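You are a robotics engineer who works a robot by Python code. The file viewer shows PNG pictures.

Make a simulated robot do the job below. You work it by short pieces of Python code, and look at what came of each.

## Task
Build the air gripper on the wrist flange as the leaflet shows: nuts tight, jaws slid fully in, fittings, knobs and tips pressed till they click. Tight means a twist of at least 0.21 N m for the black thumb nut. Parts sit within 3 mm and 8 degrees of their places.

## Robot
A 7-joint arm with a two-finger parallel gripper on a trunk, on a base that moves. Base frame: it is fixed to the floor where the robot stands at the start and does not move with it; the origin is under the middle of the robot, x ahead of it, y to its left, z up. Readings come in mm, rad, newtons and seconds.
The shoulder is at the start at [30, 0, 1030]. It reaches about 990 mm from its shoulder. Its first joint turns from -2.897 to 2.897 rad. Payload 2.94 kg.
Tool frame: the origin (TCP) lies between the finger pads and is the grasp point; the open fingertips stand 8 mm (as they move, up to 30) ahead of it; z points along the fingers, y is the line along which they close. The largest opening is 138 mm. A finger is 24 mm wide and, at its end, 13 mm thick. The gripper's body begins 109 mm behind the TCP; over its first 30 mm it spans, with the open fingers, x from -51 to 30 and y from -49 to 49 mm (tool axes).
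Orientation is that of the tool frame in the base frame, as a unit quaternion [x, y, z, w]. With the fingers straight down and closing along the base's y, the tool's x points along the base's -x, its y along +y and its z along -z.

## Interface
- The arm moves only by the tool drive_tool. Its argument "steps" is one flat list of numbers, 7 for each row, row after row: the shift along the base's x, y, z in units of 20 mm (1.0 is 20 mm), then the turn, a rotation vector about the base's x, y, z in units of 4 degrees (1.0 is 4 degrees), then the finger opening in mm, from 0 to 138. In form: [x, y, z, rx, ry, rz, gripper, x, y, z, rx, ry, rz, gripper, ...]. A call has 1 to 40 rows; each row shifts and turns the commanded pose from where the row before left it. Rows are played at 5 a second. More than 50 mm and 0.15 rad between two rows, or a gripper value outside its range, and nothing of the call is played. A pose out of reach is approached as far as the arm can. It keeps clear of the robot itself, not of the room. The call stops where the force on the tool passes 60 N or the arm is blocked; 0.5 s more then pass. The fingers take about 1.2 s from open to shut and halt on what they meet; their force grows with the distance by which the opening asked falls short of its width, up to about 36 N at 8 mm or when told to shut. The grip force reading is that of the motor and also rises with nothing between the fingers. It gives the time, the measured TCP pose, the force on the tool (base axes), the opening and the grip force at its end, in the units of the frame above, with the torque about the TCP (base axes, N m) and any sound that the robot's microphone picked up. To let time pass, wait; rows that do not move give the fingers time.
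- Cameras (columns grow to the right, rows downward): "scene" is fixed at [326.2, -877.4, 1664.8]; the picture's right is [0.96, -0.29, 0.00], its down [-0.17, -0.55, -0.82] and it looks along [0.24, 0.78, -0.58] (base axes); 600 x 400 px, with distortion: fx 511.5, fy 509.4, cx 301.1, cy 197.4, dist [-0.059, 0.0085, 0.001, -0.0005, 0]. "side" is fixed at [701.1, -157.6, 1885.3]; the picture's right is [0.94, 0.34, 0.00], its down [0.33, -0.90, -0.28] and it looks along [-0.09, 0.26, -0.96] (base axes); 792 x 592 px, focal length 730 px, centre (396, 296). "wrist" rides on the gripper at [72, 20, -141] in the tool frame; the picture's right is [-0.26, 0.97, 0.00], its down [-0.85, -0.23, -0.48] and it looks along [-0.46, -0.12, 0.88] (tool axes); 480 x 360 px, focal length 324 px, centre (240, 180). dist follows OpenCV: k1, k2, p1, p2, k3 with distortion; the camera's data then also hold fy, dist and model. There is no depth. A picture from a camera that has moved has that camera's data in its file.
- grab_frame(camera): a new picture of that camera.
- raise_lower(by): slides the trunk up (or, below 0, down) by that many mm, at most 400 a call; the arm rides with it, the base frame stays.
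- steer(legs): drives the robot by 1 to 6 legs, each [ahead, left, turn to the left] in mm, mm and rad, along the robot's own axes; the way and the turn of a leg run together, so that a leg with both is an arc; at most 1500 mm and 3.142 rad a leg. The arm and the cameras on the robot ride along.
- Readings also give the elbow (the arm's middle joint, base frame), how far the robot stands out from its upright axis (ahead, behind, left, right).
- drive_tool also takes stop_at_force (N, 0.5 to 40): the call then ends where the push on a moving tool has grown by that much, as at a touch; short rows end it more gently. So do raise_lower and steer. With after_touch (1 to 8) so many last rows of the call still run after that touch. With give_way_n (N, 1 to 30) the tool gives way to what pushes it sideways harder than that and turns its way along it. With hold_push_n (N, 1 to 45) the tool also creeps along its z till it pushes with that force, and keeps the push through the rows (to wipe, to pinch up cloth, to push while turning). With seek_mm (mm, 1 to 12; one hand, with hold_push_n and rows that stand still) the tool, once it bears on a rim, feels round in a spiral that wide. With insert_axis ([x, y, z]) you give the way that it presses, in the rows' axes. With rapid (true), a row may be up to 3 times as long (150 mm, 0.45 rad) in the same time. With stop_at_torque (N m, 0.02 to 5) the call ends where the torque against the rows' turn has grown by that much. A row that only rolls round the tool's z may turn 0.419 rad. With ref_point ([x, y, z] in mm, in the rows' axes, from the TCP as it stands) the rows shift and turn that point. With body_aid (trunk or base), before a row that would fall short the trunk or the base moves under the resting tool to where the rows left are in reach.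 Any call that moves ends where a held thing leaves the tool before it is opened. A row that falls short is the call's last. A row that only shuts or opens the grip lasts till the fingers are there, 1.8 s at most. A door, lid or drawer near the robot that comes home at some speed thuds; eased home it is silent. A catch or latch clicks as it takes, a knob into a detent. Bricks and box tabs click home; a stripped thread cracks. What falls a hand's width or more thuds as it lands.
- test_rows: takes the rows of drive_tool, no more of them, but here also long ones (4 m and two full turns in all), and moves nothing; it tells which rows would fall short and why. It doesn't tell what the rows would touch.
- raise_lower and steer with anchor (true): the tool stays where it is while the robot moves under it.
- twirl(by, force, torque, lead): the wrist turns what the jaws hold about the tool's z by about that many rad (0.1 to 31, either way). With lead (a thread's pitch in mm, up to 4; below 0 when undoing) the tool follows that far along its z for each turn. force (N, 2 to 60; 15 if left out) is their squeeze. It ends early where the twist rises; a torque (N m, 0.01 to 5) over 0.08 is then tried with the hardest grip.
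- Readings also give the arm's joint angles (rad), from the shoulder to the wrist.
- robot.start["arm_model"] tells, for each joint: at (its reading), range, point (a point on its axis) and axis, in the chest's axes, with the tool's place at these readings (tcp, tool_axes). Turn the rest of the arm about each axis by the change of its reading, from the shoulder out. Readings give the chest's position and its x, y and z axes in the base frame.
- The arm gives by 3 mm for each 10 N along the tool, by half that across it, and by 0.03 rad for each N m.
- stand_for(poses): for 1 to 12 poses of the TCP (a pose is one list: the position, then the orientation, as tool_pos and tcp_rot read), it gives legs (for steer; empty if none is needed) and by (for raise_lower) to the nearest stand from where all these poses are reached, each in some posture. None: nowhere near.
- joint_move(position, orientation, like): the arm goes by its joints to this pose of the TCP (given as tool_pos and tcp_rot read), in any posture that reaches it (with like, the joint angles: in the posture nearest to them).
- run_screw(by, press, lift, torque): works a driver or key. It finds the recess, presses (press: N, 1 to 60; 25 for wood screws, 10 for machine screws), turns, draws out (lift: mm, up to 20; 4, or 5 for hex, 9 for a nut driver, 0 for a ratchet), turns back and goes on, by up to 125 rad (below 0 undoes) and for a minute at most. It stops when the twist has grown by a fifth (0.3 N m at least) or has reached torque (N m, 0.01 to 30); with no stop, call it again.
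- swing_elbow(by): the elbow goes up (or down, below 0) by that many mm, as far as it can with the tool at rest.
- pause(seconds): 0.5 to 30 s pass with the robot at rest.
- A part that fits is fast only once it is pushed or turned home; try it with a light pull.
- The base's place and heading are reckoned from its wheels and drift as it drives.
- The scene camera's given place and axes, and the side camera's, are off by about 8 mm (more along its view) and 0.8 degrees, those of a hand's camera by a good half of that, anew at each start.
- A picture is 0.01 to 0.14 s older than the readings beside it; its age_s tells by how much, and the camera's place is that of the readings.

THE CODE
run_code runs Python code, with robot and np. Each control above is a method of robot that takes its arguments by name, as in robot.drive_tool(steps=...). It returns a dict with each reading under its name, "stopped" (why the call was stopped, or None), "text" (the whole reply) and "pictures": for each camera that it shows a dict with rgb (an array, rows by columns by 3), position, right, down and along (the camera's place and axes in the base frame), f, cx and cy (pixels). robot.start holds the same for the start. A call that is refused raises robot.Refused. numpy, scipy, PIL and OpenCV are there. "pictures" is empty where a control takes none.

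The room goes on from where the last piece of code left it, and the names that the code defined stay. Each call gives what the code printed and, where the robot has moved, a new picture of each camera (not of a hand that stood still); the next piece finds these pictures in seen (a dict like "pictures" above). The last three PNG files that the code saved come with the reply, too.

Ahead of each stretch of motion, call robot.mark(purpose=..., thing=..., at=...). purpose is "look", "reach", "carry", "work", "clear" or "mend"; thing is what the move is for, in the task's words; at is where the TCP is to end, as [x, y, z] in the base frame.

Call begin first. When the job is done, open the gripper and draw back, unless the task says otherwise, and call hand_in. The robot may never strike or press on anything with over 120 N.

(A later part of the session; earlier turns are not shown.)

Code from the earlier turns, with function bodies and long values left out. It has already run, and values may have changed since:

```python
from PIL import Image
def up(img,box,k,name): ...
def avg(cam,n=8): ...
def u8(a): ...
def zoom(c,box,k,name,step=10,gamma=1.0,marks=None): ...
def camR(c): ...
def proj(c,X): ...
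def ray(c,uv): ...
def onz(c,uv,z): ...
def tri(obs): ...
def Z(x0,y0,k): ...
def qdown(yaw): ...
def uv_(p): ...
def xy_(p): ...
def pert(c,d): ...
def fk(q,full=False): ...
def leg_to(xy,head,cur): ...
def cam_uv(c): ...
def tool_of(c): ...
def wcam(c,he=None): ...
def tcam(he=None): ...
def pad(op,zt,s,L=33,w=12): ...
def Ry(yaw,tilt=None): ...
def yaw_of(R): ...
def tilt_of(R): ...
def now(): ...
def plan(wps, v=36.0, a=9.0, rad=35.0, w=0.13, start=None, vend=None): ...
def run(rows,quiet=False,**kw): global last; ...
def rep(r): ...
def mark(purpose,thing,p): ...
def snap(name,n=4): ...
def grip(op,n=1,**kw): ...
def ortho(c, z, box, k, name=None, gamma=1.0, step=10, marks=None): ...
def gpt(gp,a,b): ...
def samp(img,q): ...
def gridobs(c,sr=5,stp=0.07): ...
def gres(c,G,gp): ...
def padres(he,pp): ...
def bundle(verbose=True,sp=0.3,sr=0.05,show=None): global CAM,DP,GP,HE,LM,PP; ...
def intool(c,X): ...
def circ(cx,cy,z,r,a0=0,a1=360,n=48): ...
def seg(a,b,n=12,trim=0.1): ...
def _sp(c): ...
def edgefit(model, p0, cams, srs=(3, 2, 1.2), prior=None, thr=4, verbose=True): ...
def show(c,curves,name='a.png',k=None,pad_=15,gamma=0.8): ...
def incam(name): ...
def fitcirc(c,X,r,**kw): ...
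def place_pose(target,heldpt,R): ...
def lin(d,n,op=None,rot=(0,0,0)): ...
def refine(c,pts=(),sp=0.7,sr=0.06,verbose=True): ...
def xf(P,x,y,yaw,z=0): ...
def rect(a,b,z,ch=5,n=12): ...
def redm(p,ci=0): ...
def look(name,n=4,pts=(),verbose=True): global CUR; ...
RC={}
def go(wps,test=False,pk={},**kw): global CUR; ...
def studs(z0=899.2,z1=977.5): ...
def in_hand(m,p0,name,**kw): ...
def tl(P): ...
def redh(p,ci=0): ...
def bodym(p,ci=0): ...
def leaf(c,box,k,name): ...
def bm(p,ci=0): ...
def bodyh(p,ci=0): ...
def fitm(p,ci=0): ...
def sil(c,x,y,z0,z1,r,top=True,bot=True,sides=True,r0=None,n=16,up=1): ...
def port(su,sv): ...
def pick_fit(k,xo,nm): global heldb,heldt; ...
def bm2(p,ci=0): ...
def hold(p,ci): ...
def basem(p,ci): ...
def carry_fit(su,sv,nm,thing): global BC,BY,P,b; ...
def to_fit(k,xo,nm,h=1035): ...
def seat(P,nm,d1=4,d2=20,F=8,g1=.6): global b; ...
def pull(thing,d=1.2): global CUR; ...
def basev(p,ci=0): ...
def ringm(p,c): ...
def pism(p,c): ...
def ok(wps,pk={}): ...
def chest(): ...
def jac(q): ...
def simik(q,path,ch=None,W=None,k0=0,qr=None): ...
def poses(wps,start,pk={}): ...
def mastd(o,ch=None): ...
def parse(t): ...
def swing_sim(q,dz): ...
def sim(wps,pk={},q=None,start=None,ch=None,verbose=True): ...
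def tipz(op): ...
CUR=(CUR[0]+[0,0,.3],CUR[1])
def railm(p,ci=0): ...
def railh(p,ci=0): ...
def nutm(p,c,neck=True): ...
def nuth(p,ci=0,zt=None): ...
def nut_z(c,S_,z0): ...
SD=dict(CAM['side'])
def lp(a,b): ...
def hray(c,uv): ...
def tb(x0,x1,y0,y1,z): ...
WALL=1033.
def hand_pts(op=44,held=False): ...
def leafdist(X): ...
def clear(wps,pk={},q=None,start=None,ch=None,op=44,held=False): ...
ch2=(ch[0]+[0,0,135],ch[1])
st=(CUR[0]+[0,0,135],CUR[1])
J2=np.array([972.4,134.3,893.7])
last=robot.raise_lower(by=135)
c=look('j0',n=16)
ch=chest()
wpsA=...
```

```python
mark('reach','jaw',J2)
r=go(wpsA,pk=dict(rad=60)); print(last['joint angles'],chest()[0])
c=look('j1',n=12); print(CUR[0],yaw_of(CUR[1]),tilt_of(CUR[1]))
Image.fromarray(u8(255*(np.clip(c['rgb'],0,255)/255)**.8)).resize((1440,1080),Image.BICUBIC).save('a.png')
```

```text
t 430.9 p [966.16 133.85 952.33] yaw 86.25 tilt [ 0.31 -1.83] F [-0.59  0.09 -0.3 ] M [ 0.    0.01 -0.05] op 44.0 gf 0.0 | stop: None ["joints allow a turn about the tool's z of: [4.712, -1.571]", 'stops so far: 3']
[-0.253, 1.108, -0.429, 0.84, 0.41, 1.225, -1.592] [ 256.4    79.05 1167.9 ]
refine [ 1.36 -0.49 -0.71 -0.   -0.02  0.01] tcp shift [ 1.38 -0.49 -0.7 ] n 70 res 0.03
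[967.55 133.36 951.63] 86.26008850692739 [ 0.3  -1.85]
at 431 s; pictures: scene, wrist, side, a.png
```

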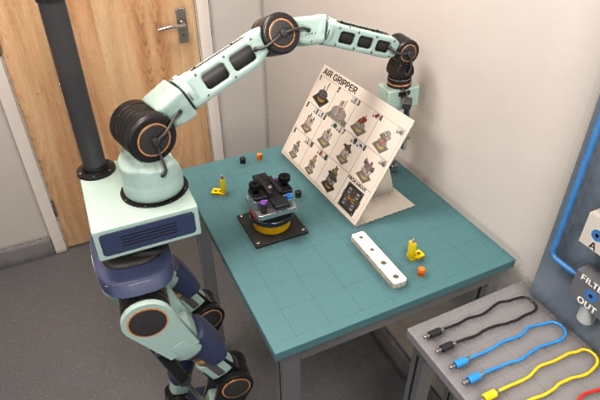

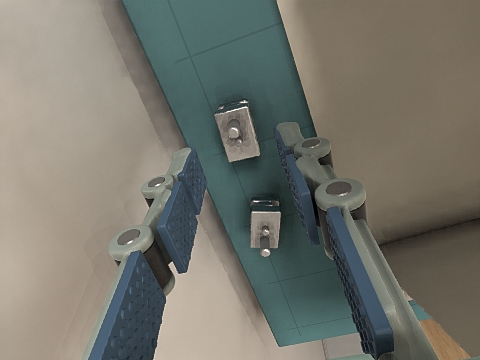

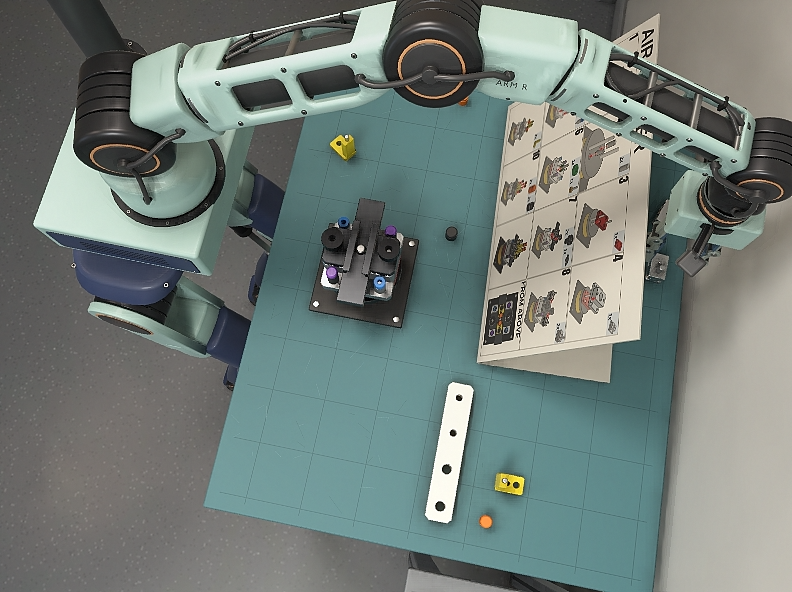

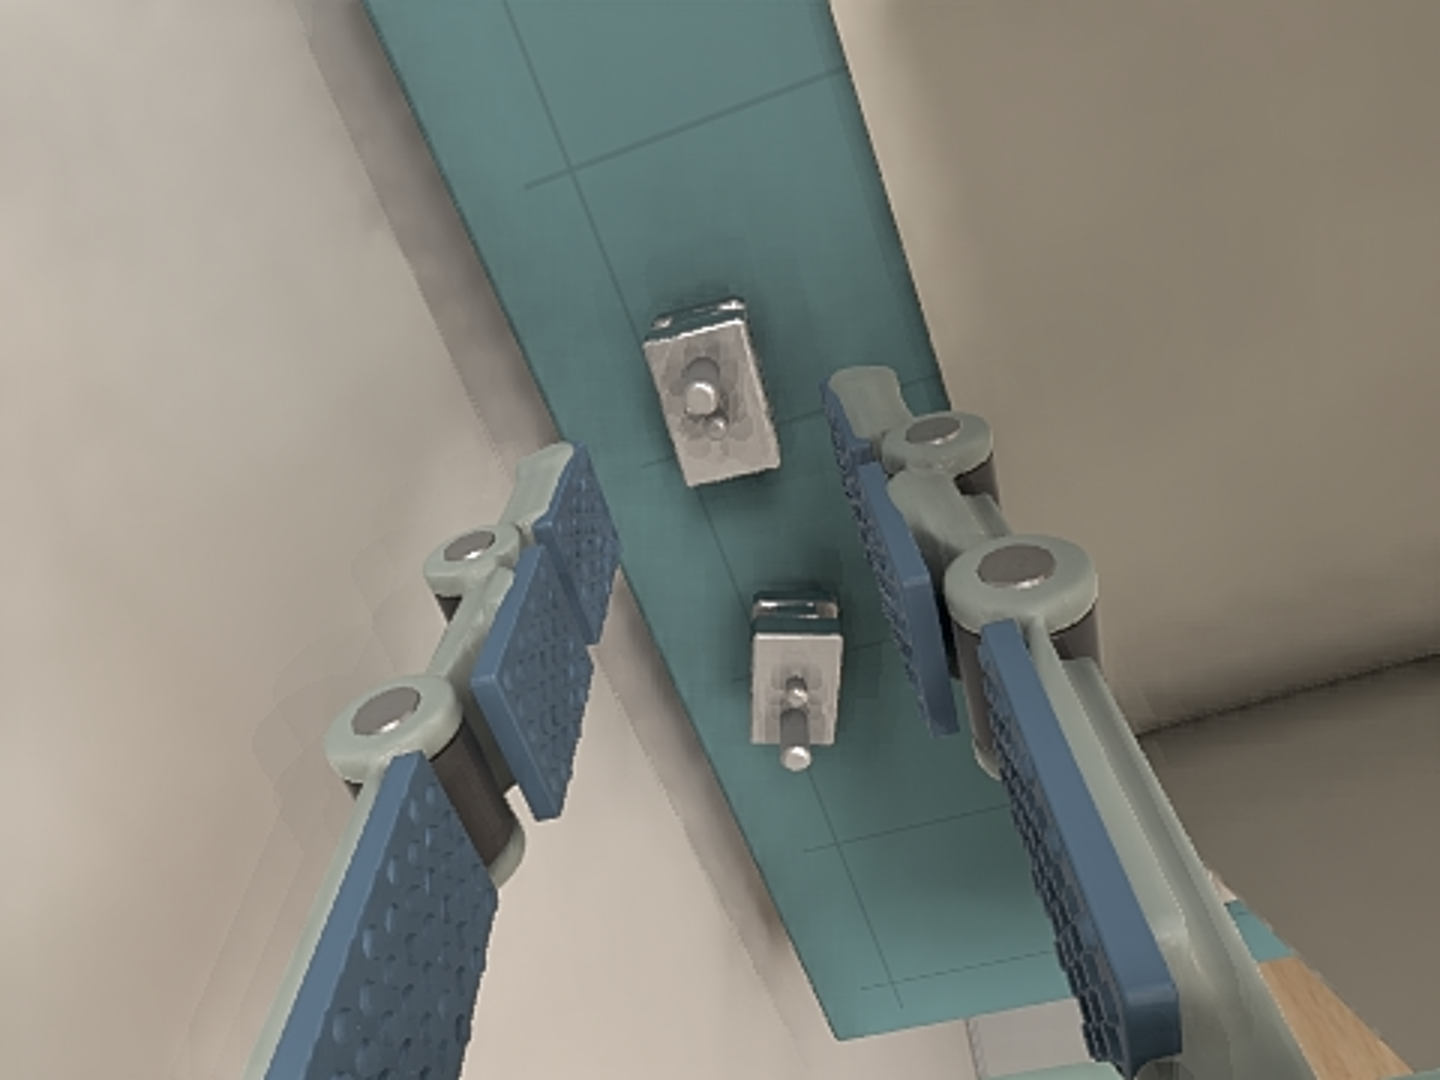

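```python
c=look('j1',n=32)
zoom(c,(205,90,270,170),14,'a.png',gamma=.7); zoom(c,(238,188,292,264),14,'b.png',gamma=.7);
```

```text
refine [ 1.35 -0.47 -0.72 -0.01 -0.02  0.01] tcp shift [ 1.38 -0.48 -0.72] n 69 res 0.03
at 431 s; pictures: a.png, b.png
```

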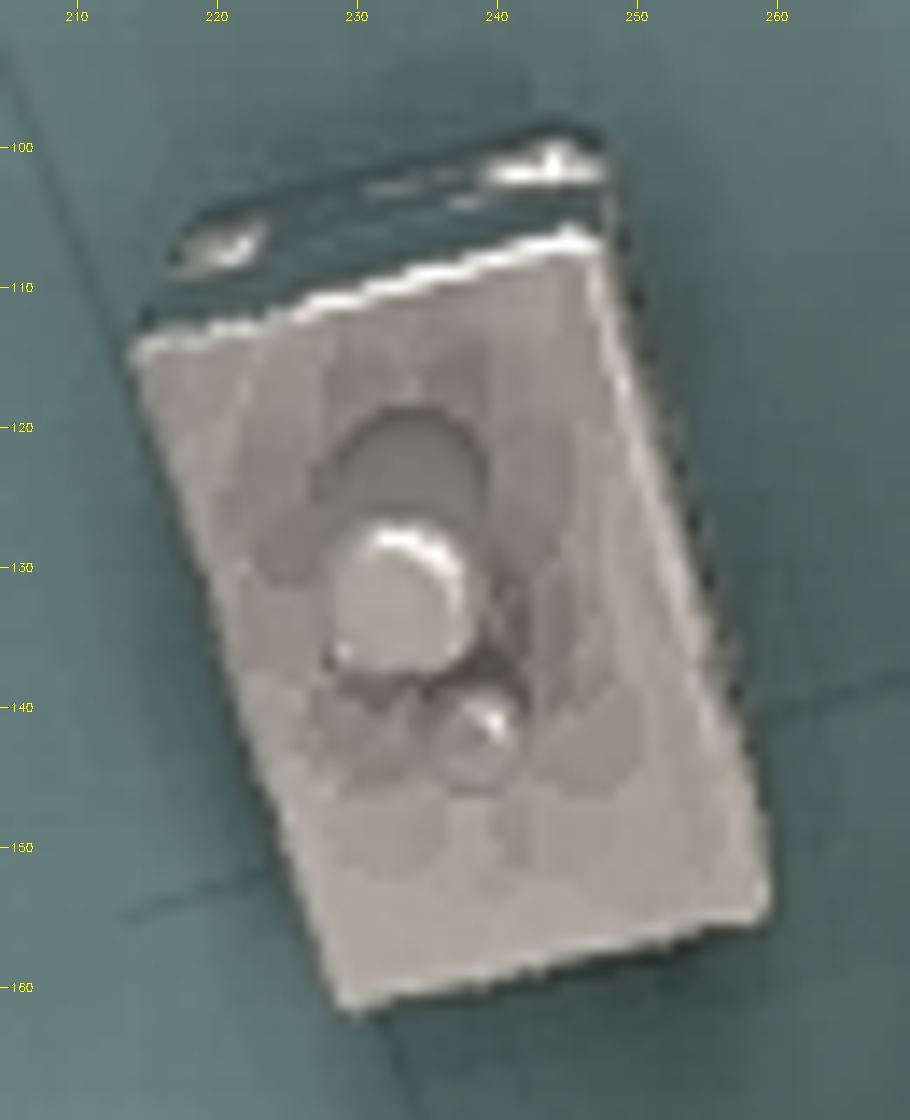

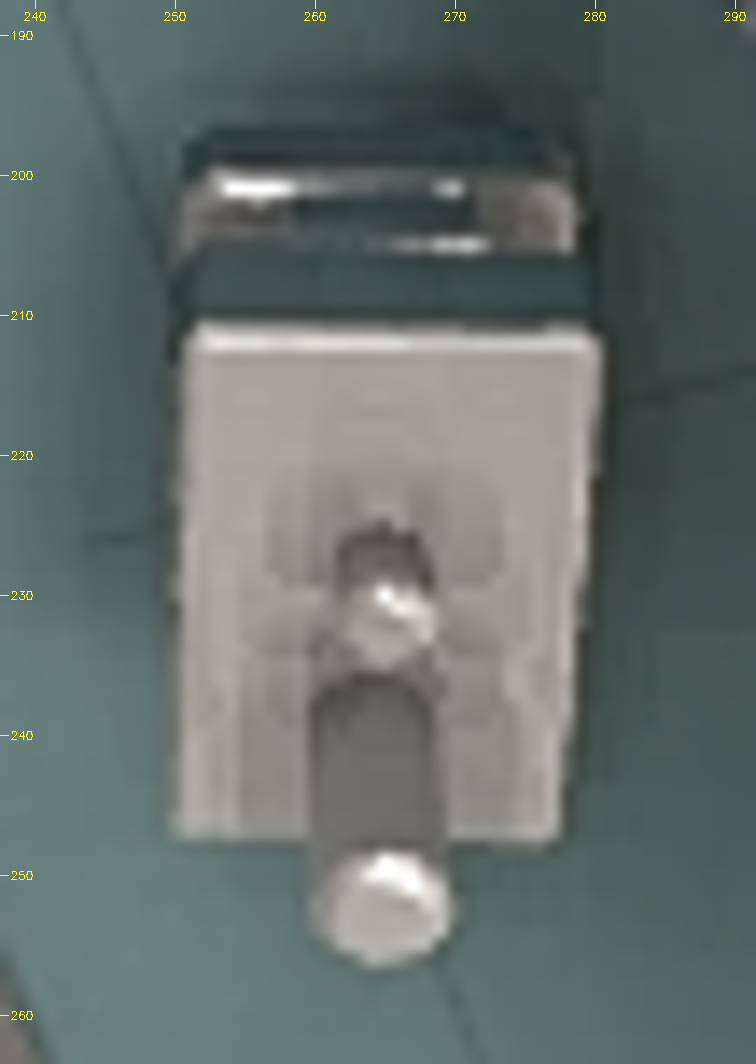

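```python
def jawtop(x,y,yaw,z,a,b): return [xf(q,x,y,yaw,z) for q in rect(a,b,0,ch=2,n=12)]
def m2(p,ci):
    x2,y2,w2,x1,y1,w1,z,a,b=p
    return jawtop(x2,y2,w2,z,a,b)+jawtop(x1,y1,w1,z,a,b)
z2=Z(205,90,14); z1=Z(238,188,14)
for zz in(868,870,873):
    C2=np.array([onz(c,z2(*q),zz) for q in[(128,345),(598,228),(773,918),(345,1015)]]); C1=np.array([onz(c,z1(*q),zz) for q in[(185,325),(603,335),(560,843),(172,840)]])
    print(zz,C2.mean(0),C1.mean(0),[np.round(np.linalg.norm(C2-np.roll(C2,1,0),axis=1),1),np.round(np.linalg.norm(C1-np.roll(C1,1,0),axis=1),1)])
pj=edgefit(m2,[*C2.mean(0)[:2],-94,*C1.mean(0)[:2],72,873,18.5,12],[c,SD],srs=(2,1.2,1))
show(c,m2(pj,0),'a.png'); show(SD,m2(pj,0),'b.png')
# heights on jaw1's end face
x1,y1,w1,zt,a,b=pj[3:]; n=np.array([np.cos(np.radians(w1)),np.sin(np.radians(w1)),0]); P0=np.array([x1,y1,0])-a*n
def onpl(c,uv,P0,n): d=ray(c,uv); return c['position']+d*((P0-c['position'])@n)/(d@n)
for nm,q in dict(top=(390,328),headbot=(390,250),foottop=(390,180),footbot=(390,125),footL=(185,180),footR=(575,190),neckL=(295,215),neckR=(475,215)).items():
    X=onpl(c,z1(*q),P0,n); print(nm,(X-P0)@[-n[1],n[0],0],X[2]-849.36)
```

```text
868 [973.44 141.58 868.  ] [979.53 229.96 868.  ] [array([38.6, 24.3, 38.6, 23.7]), array([39.2, 24.5, 38.6, 24.4])]
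870 [973.13 140.86 870.  ] [979.17 228.44 870.  ] [array([38.3, 24.1, 38.3, 23.5]), array([38.8, 24.3, 38.3, 24.2])]
873 [972.67 139.79 873.  ] [978.63 226.17 873.  ] [array([37.8, 23.7, 37.7, 23.2]), array([38.3, 24. , 37.8, 23.8])]
fit [972.65 139.56 -93.68 978.55 226.06  71.14 873.25  18.86  11.85] n [93, 95] med res px 0.11
top -0.1325109945229097 23.393470805085713
headbot 0.2513643385223226 15.309008095486092
foottop 0.6139945128862246 7.6719710950526405
footbot 0.9118327153418365 1.3994611576586067
footL -11.785568666595486 7.952569978154997
footR 11.711819664002917 8.533852913833584
neckL -5.245140588637929 11.66581357037171
neckR 5.508720734510819 11.422539218317297
at 431 s; pictures: a.png, b.png
```

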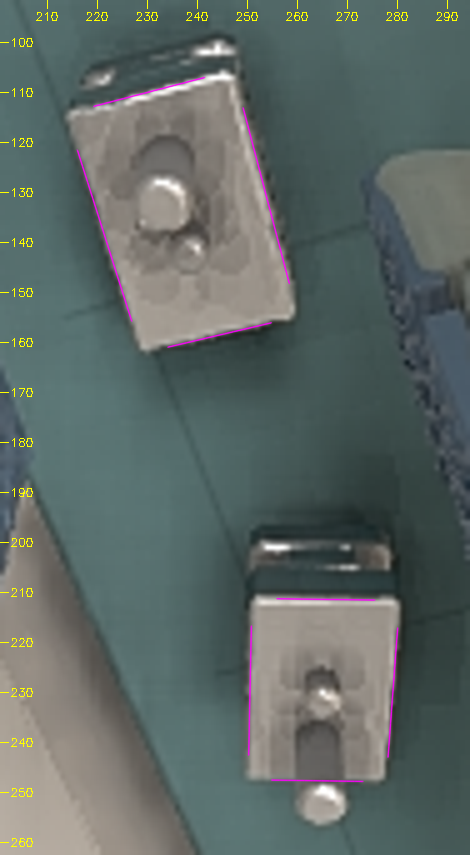

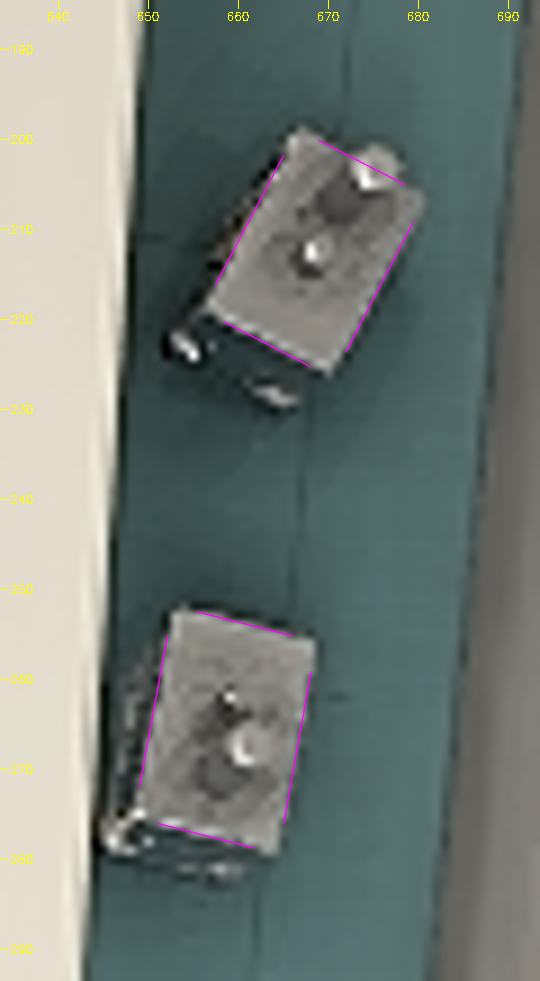

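```python
PJ=pj.copy()
J2=np.array([972.39,135.57,894.3]); RJ2=Ry(86.32)
w=[(J2+[0,0,22],RJ2,40),(J2,RJ2,40)]
print(ok(w)); clear(w,op=40)
r=go(w,pk=dict(v=20,a=6,rad=12))
c=look('j2',n=12); print(CUR[0],yaw_of(CUR[1]),tilt_of(CUR[1]))
p=edgefit(lambda p,ci:jawtop(*p,18.86,11.85),[*PJ[:3],873.25],[c],srs=(3,2,1.2))
show(c,jawtop(*p,18.86,11.85),'a.png',pad_=50); print(intool(c,[p[0],p[1],p[3]]))
```

```text
True
[968. 134. 947.] hand-leaf   23 wall   20 | fore   89 wrist   43 wall   30 | elbow [361.  69. 128.] d 678 [-0.25  1.12 -0.43  0.82  0.41  1.23 -1.59]
[970. 134. 934.] hand-leaf   23 wall   17 | fore   78 wrist   45 wall   26 | elbow [366.  67. 115.] d 683 [-0.24  1.16 -0.43  0.78  0.41  1.24 -1.58]
[972. 135. 912.] hand-leaf   23 wall   13 | fore   59 wrist   48 wall   21 | elbow [373.  65.  95.] d 688 [-0.23  1.22 -0.42  0.73  0.41  1.26 -1.57]
[972. 136. 899.] hand-leaf   22 wall   13 | fore   47 wrist   46 wall   21 | elbow [375.  65.  88.] d 688 [-0.23  1.24 -0.42  0.72  0.42  1.24 -1.57]
[972. 136. 894.] hand-leaf   21 wall   13 | fore   43 wrist   45 wall   21 | elbow [375.  65.  86.] d 688 [-0.23  1.25 -0.42  0.72  0.42  1.23 -1.57]
t 432.5 p [971.79 136.02 892.73] yaw 86.33 tilt [-0.26 -0.33] F [0.37 0.45 0.2 ] M [-0.02  0.02  0.03] op 40.0 gf 0.0 | stop: None ["joints allow a turn about the tool's z of: [4.712, -1.571]", 'stops so far: 3']
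refine [-0.13 -0.28  0.11  0.    0.   -0.  ] tcp shift [-0.13 -0.28  0.11] n 41 res 0.02
[971.66 135.74 892.83] 86.32842683817655 [-0.26 -0.33]
fit [972.57 139.87 -93.73 872.4 ] n [45] med res px 0.11
[-4.26 -0.53 20.42]
at 433 s; pictures: scene, wrist, side, a.png
```

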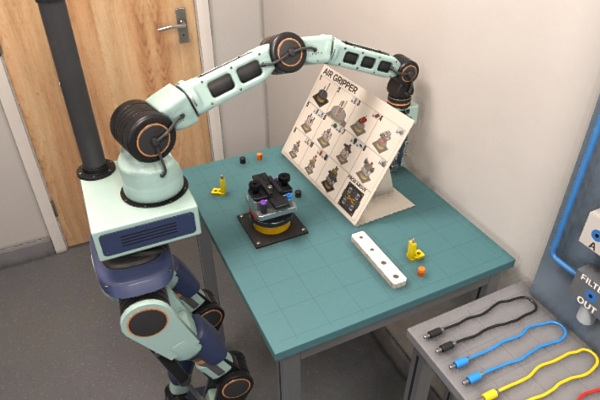

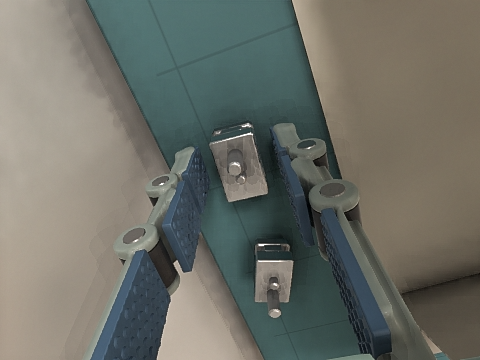

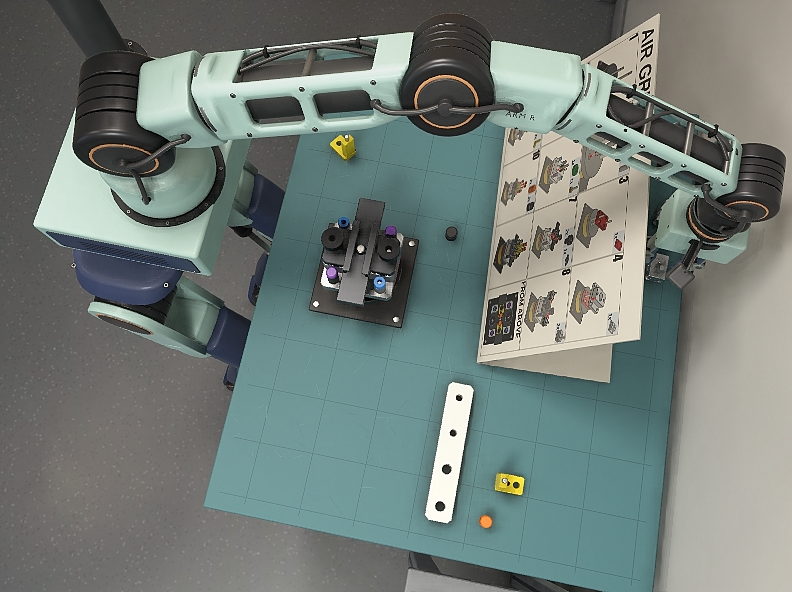

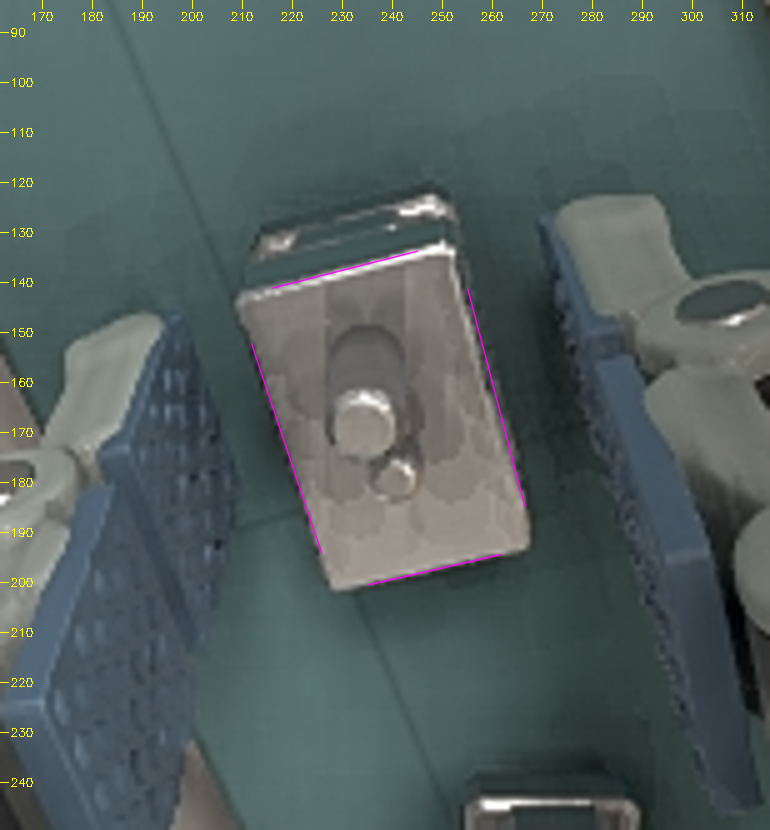

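```python
run(lin([0.5,0,1.3],1,op=30),quiet=True); grip(0)
c=look('j3',n=12); print(CUR[0],yaw_of(CUR[1]),tilt_of(CUR[1]))
p=edgefit(lambda p,ci:jawtop(*p,18.86,11.85),[*p[:3],872.8],[c],srs=(3,2,1.2),prior=[5,5,5,.3])
show(c,jawtop(*p,18.86,11.85),'a.png',pad_=50); print(intool(c,[p[0],p[1],p[3]]))
```

```text
t 433.9 p [973.31 136.21 894.78] yaw 86.40 tilt [-0.31 -0.14] F [-0.19  0.74 -0.7 ] M [-0.01 -0.01 -0.02] op 24.1 gf 36.2 | stop: None ['mean force: [0.11, -0.03, 0.14]', "joints allow a turn about the tool's z of: [4.712, -1.571]", 'stops so far: 3']
refine [-0.31 -0.02 -0.83 -0.01  0.01 -0.08] tcp shift [-0.23 -0.07 -0.84] n 40 res 0.02
[973.08 136.14 893.94] 86.3211920743459 [-0.32 -0.13]
fit [973.94 139.97 -93.13 872.43] n [44] med res px 0.11
[-3.99 -0.56 21.48]
at 434 s; pictures: scene, wrist, side, a.png
```

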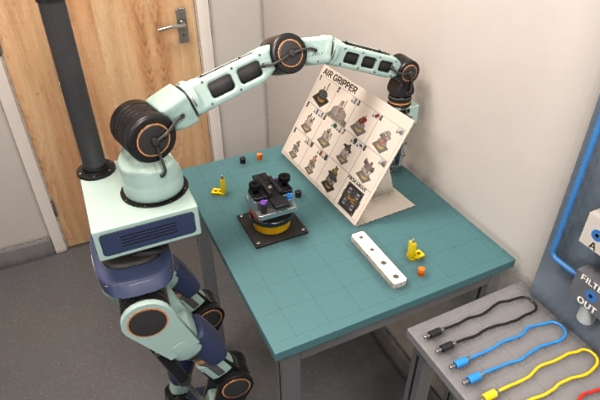

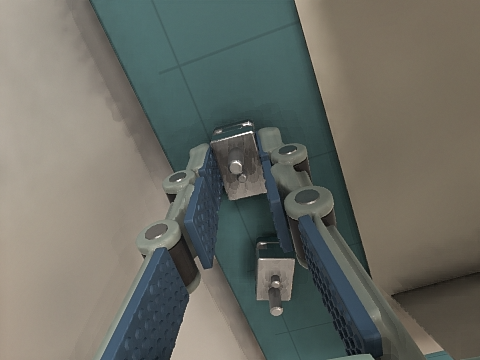

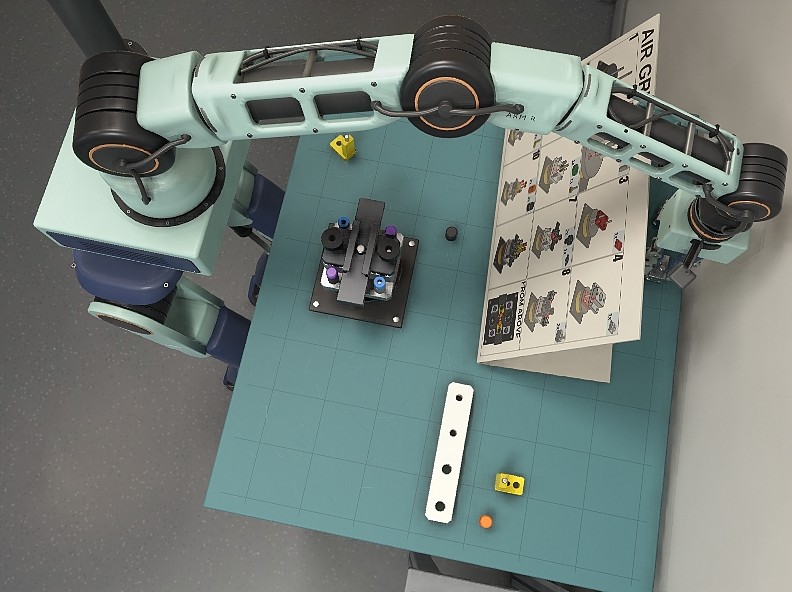

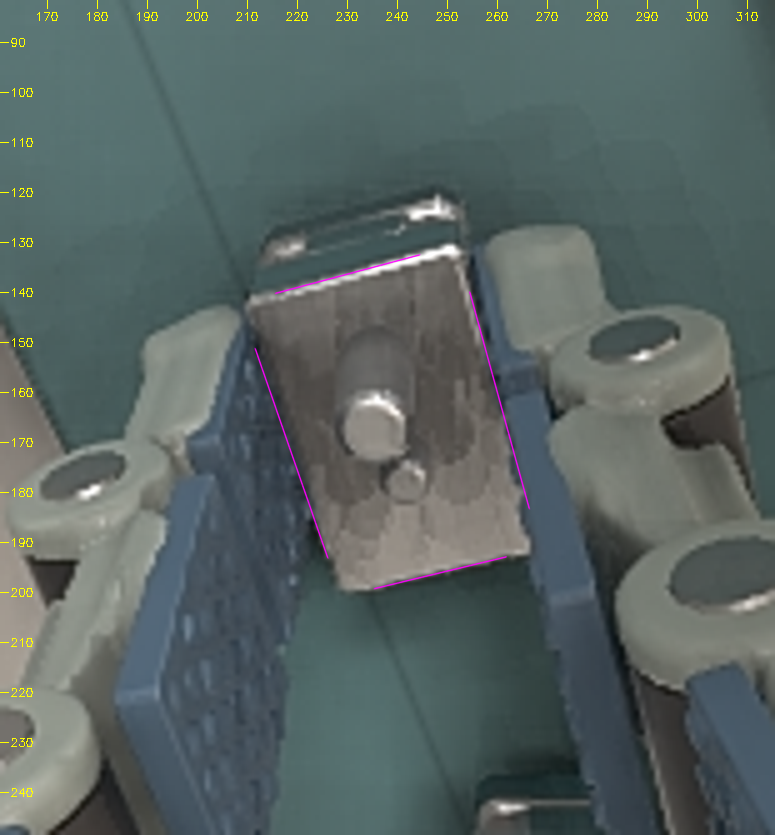

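```python
AC=np.array([549.55,45.75]); AY=0.42
def railpt(du,dv,z): return xf(np.array([du,dv,z]),AC[0],AC[1],AY)
RI=Ry(90+AY); HJ=np.array([-4.0,0,44.6])
Hov=place_pose(railpt(0,-59,963.4+14),HJ,RI); print(Hov)
wB=[((970,135.5,940),Ry(86.3,(0,-1.5,0)),0),((962,134.3,1060),Ry(86,(0,-5,0)),0),((945,130,1205),Ry(86,(0,-13,0)),0),((790,70,1190),Ry(88,(0,-8,0)),0),(Hov+[0,0,70],RI,0),(Hov,RI,0)]
print(ok(wB,dict(rad=60))); o=clear(wB,dict(rad=60),op=24,held=True)
```

```text
[ 550.01  -17.25 1022.  ]
True
[973. 136. 899.] hand-leaf   26 wall   13 | fore   47 wrist   46 wall   21 | elbow [374.  66.  90.] d 687 [-0.23  1.23 -0.41  0.73  0.4   1.23 -1.56]
[972. 136. 913.] hand-leaf   26 wall   15 | fore   60 wrist   45 wall   23 | elbow [371.  67. 102.] d 685 [-0.23  1.2  -0.41  0.76  0.4   1.23 -1.57]
[970. 136. 936.] hand-leaf   26 wall   18 | fore   80 wrist   45 wall   27 | elbow [365.  68. 119.] d 681 [-0.24  1.15 -0.42  0.8   0.4   1.23 -1.58]
[968. 135. 968.] hand-leaf   26 wall   21 | fore  108 wrist   47 wall   32 | elbow [356.  69. 141.] d 677 [-0.25  1.08 -0.42  0.83  0.39  1.24 -1.58]
[ 966.  135. 1004.] hand-leaf   26 wall   26 | fore  140 wrist   62 wall   38 | elbow [346.  70. 161.] d 674 [-0.26  1.02 -0.43  0.86  0.38  1.27 -1.58]
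[ 963.  134. 1039.] hand-leaf   36 wall   31 | fore  172 wrist   85 wall   44 | elbow [336.  69. 180.] d 673 [-0.27  0.96 -0.44  0.87  0.37  1.29 -1.58]
[ 960.  134. 1074.] hand-leaf   36 wall   37 | fore  204 wrist  113 wall   52 | elbow [324.  69. 199.] d 671 [-0.28  0.9  -0.46  0.88  0.36  1.31 -1.58]
[ 956.  133. 1110.] hand-leaf   39 wall   44 | fore  236 wrist  143 wall   61 | elbow [312.  68. 216.] d 670 [-0.29  0.84 -0.47  0.9   0.36  1.33 -1.58]
[ 952.  132. 1145.] hand-leaf   47 wall   50 | fore  268 wrist  174 wall   71 | elbow [299.  67. 233.] d 669 [-0.3   0.79 -0.48  0.9   0.34  1.35 -1.57]
[ 944.  129. 1175.] hand-leaf   48 wall   58 | fore  296 wrist  200 wall   84 | elbow [284.  66. 249.] d 666 [-0.31  0.73 -0.49  0.93  0.33  1.35 -1.58]
[ 927.  123. 1193.] hand-leaf   49 wall   74 | fore  315 wrist  217 wall  103 | elbow [265.  64. 268.] d 655 [-0.34  0.65 -0.5   1.01  0.31  1.34 -1.59]
[ 902.  113. 1200.] hand-leaf   40 wall  100 | fore  324 wrist  225 wall  127 | elbow [240.  62. 288.] d 636 [-0.36  0.57 -0.51  1.13  0.29  1.31 -1.62]
[ 870.  101. 1198.] hand-leaf   40 wall  133 | fore  327 wrist  227 wall  156 | elbow [213.  57. 307.] d 611 [-0.39  0.48 -0.53  1.28  0.26  1.27 -1.64]
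[ 837.   88. 1194.] hand-leaf   46 wall  166 | fore  331 wrist  232 wall  186 | elbow [187.  49. 322.] d 585 [-0.41  0.39 -0.54  1.41  0.22  1.23 -1.67]
[ 804.   76. 1189.] hand-leaf   69 wall  198 | fore  335 wrist  237 wall  215 | elbow [162.  41. 334.] d 559 [-0.43  0.31 -0.56  1.53  0.19  1.2  -1.68]
[ 772.   64. 1181.] hand-leaf   93 wall  228 | fore  338 wrist  244 wall  244 | elbow [137.  31. 344.] d 532 [-0.45  0.23 -0.57  1.65  0.15  1.17 -1.69]
[ 741.   52. 1170.] hand-leaf  116 wall  258 | fore  341 wrist  250 wall  272 | elbow [115.  21. 351.] d 505 [-0.46  0.16 -0.58  1.76  0.11  1.14 -1.7 ]
[ 710.   41. 1157.] hand-leaf  137 wall  287 | fore  344 wrist  258 wall  300 | elbow [ 93.  10. 356.] d 477 [-0.46  0.09 -0.59  1.87  0.07  1.11 -1.71]
[ 678.   29. 1144.] hand-leaf  158 wall  316 | fore  350 wrist  269 wall  328 | elbow [ 72.  -1. 359.] d 450 [-0.46  0.02 -0.6   1.97  0.03  1.08 -1.71]
[ 647.   18. 1132.] hand-leaf  179 wall  345 | fore  357 wrist  283 wall  356 | elbow [ 51. -12. 361.] d 423 [-0.45 -0.04 -0.61  2.07 -0.02  1.05 -1.71]
[ 616.    7. 1119.] hand-leaf  200 wall  374 | fore  367 wrist  298 wall  384 | elbow [ 30. -22. 361.] d 396 [-0.44 -0.1  -0.62  2.16 -0.06  1.03 -1.72]
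[ 585.   -5. 1106.] hand-leaf  222 wall  403 | fore  378 wrist  316 wall  412 | elbow [  9. -31. 360.] d 370 [-0.42 -0.16 -0.63  2.24 -0.11  1.02 -1.73]
[ 560.  -14. 1089.] hand-leaf  235 wall  427 | fore  385 wrist  327 wall  434 | elbow [ -4. -37. 358.] d 346 [-0.4  -0.2  -0.65  2.32 -0.14  0.98 -1.74]
[ 550.  -17. 1064.] hand-leaf  231 wall  436 | fore  377 wrist  322 wall  443 | elbow [  5. -33. 359.] d 328 [-0.39 -0.17 -0.68  2.38 -0.14  0.9  -1.78]
[ 550.  -17. 1042.] hand-leaf  220 wall  436 | fore  366 wrist  311 wall  443 | elbow [ 24. -27. 361.] d 316 [-0.4  -0.12 -0.71  2.42 -0.1   0.82 -1.82]
[ 550.  -17. 1027.] hand-leaf  212 wall  436 | fore  358 wrist  304 wall  443 | elbow [ 38. -21. 361.] d 310 [-0.4  -0.07 -0.72  2.44 -0.07  0.76 -1.85]
[ 550.  -17. 1022.] hand-leaf  210 wall  436 | fore  356 wrist  301 wall  443 | elbow [ 43. -19. 361.] d 308 [-0.4  -0.06 -0.73  2.44 -0.06  0.74 -1.87]
at 434 s; pictures: scene, wrist, side
```

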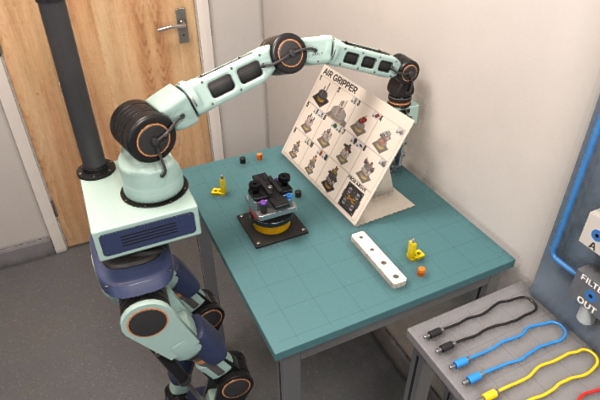

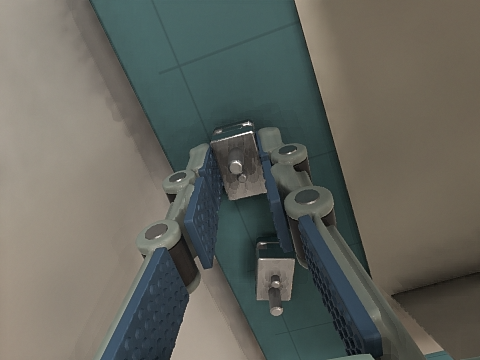

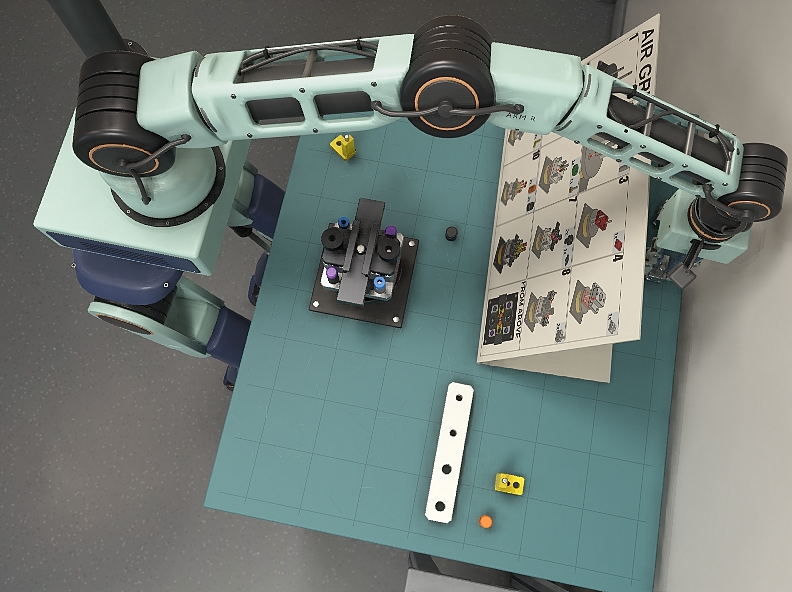

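```python
wB=[((970,135.5,940),Ry(86.3,(0,-1.5,0)),0),((962,134.3,1060),Ry(86,(0,-5,0)),0),((945,130,1205),Ry(86,(0,-13,0)),0),((800,60,1185),Ry(88,(0,-8,0)),0),(Hov+[6,0,22],RI,0),(Hov,RI,0)]
o=sim(wB,dict(rad=60))
e=(o[:,7:]-chest()[0])@chest()[1]
if ok(wB,dict(rad=60)) and not ((e[:,0]<30)&(e[:,1]>-25)).any():
    mark('carry','jaw',place_pose(railpt(0,-59,963.4),HJ,RI))
    r=go(wB,pk=dict(rad=60)); print(last['joint angles'],chest()[0])
    c=look('j4',n=16); print(CUR[0],yaw_of(CUR[1]),tilt_of(CUR[1]))
    zoom(c,(150,60,350,280),5,'a.png',gamma=.7)
```

```text
elbow x [374, 371, 365, 356, 346, 335, 324, 311, 298, 284, 265, 242, 216, 192, 168, 147, 127, 109, 91, 75, 60, 47, 36, 32, 40, 44] 
      y [66, 67, 68, 69, 70, 69, 69, 68, 67, 65, 64, 60, 55, 47, 40, 31, 23, 15, 7, -1, -9, -15, -20, -22, -19, -18] q end [-0.36 -0.05 -0.69  2.44 -0.05  0.74 -1.87] q4max 2.44
t 439.4 p [ 548.83  -14.99 1023.33] yaw 90.00 tilt [-0.17 -0.14] F [ 0.28 -0.85 -1.3 ] M [-0.02 -0.03  0.06] op 24.1 gf 36.1 | stop: None ["joints allow a turn about the tool's z of: [4.887, -2.269]", 'stops so far: 3']
[-0.271, -0.063, -0.593, 2.45, -0.054, 0.74, -1.855] [ 256.91   79.07 1167.6 ]
refine [-0.   -0.55 -0.73 -0.04 -0.01  0.  ] tcp shift [ 0.02 -0.65 -0.78] n 343 res 0.10
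[ 548.84  -15.65 1022.55] 89.9989556594152 [-0.22 -0.15]
at 439 s; pictures: scene, wrist, side, a.png
```

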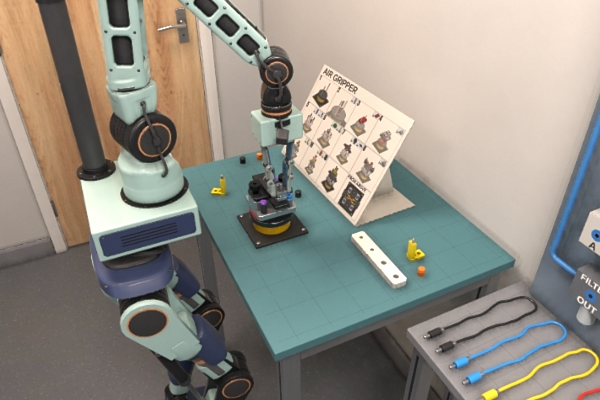

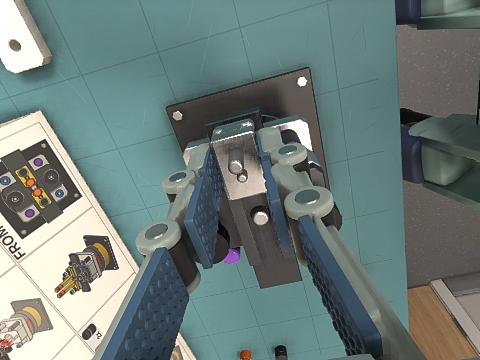

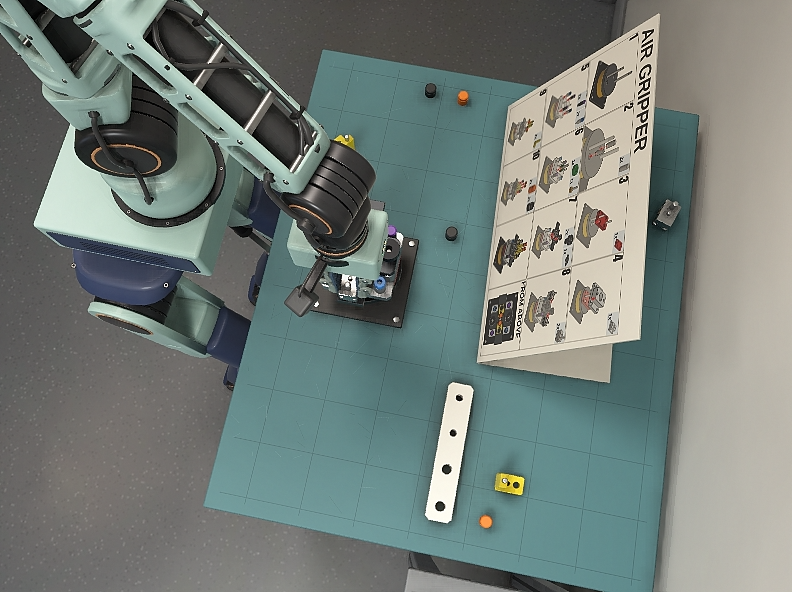

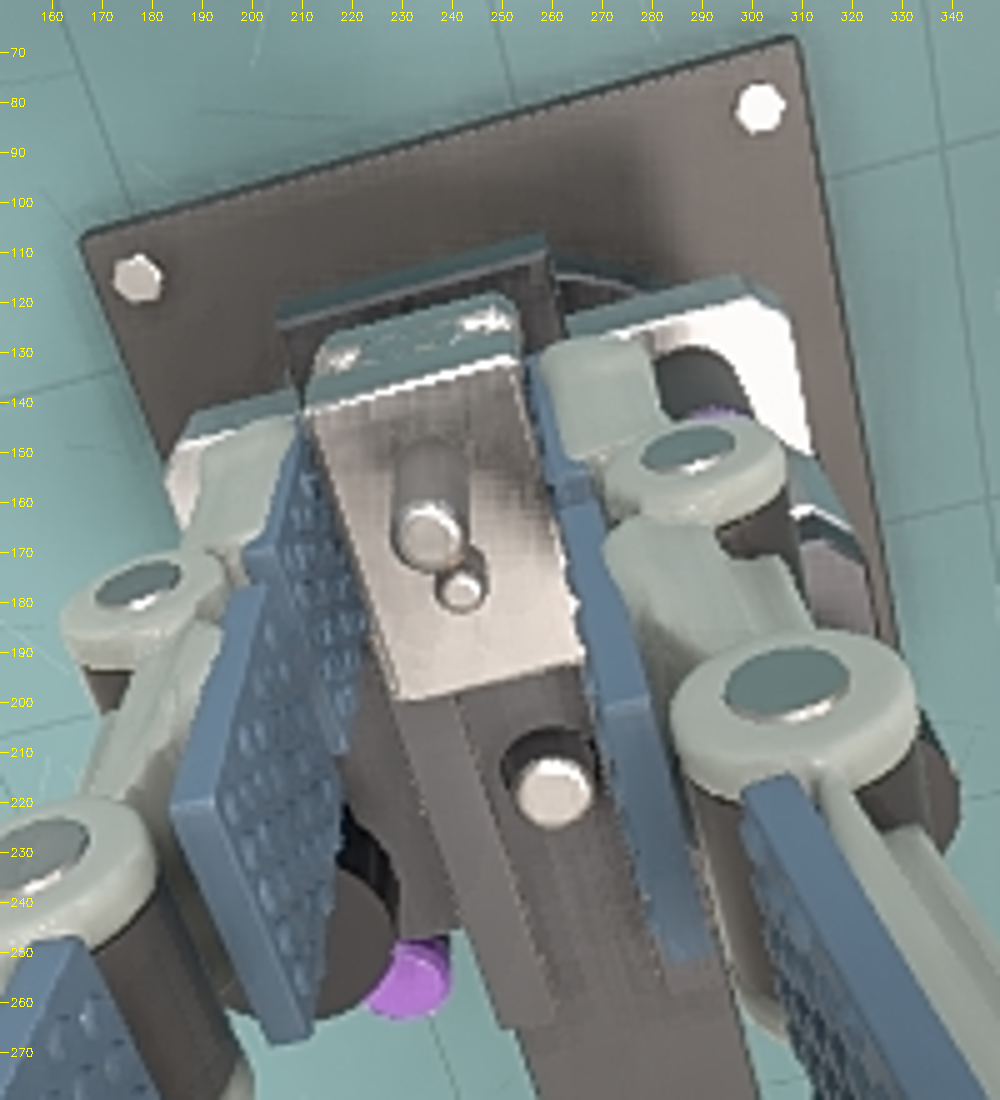

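```python
def jawin(p,ci=0):  # in tool frame; yaw 0: tall pin toward tool +x
    x,y,yaw,z=p; return [xf(q,x,y,yaw,z) for q in rect(18.9,11.85,0,ch=2,n=12)]
ci_=incam('j4')
ph=edgefit(jawin,[-4,0,0,21.3],[ci_],srs=(2,1.2,1),prior=[3,3,3,.3])
def slot(p,ci=0):
    x,y,yaw=p
    cs=[seg((s*18,40,0),(s*18,73,0),10) for s in(1,-1)]+[seg((-16,75,0),(16,75,0),10),seg((-16,-75,0),(16,-75,0),10)]+[seg((s*8,5,12.4),(s*8,35,12.4),10) for s in(1,-1)]+[seg((18,15,12.4),(18,35,12.4),10)]
    return [xf(q,x,y,yaw,963.4) for q in cs]
ps=edgefit(slot,[*AC,AY],[c],srs=(2,1.2,1),thr=3)
W=lambda c,P:c['tp']+P@c['tR'].T
show(c,slot(ps)+[W(c,q) for q in jawin(ph)],'a.png',gamma=.6)
for nm,q,r_,z in[('tall',(429,533),4,None),('short',(461,589),2.5,None)]:
    uv=Z(150,60,5)(*q); print(nm,[np.round(onz(ci_,uv,ph[3]-h),2) for h in(4,6,14,16,18)])
print(onz(c,Z(150,60,5)(554,792),970.5))
```

```text
fit [-4.2   0.63 -0.9  22.18] n [41] med res px 0.09
fit [548.73  46.53  -0.25] n [54] med res px 0.10
tall [array([-1.  , -2.14, 18.18]), array([-0.07, -1.87, 16.18]), array([ 3.65, -0.81,  8.18]), array([ 4.58, -0.54,  6.18]), array([ 5.51, -0.27,  4.18])]
short [array([-8.47, -0.57, 18.18]), array([-7.44, -0.33, 16.18]), array([-3.34,  0.66,  8.18]), array([-2.32,  0.9 ,  6.18]), array([-1.29,  1.15,  4.18])]
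[549.32  44.89 970.5 ]
at 439 s; pictures: a.png
```

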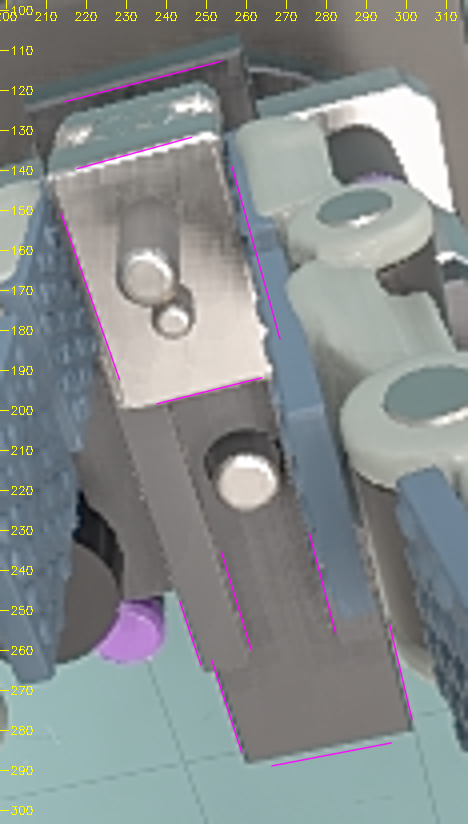

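```python
def jawin(p,ci=0):
    x,y,yaw,z=p[:4]; r_=rect(18.9,11.85,0,ch=2,n=12)
    return [xf(q,x,y,yaw,z) for q in [r_[0],r_[1],r_[3]]]
ph=edgefit(jawin,[-4,0,0,21.3],[ci_],srs=(2,1.2,1),prior=[3,3,3,.3])
def slot(p,ci=0):
    x,y,yaw,L,w,wi,lw,zw=p
    if ci==0: cs=[seg((s*w,42,0),(s*w,73,0),10) for s in(1,-1)]+[seg((-16,L,0),(16,L,0),10),seg((-16,-L,0),(16,-L,0),10)]+[seg((wi,-5,zw),(wi,35,zw),10)]
    else: cs=[seg((s*w,t*42,0),(s*w,t*73,0),10) for s in(1,-1) for t in(1,-1)]+[seg((-16,L,0),(16,L,0),10),seg((-16,-L,0),(16,-L,0),10)]+[seg((s*wi,-33,zw),(s*wi,33,zw),14) for s in(1,-1)]
    return [xf(q,x,y,yaw,963.4) for q in cs]
ps=edgefit(slot,[*AC,AY,74.6,18,7.5,36,12.4],[c,RC['j0']],srs=(2,1.2,1),thr=3,prior=[3,3,3,1,1,2,1,.3])
show(c,slot(ps)+[W(c,q) for q in jawin(ph)],'a.png',gamma=.5,k=6)
show(RC['j0'],slot(ps,1),'b.png',gamma=.5,k=7);
```

```text
fit [-4.04  0.78 -0.36 21.8 ] n [36] med res px 0.09
fit [549.65  45.64   0.5   74.16  17.71   8.42  36.    11.65] n [48, 86] med res px 0.12
at 439 s; pictures: a.png, b.png
```

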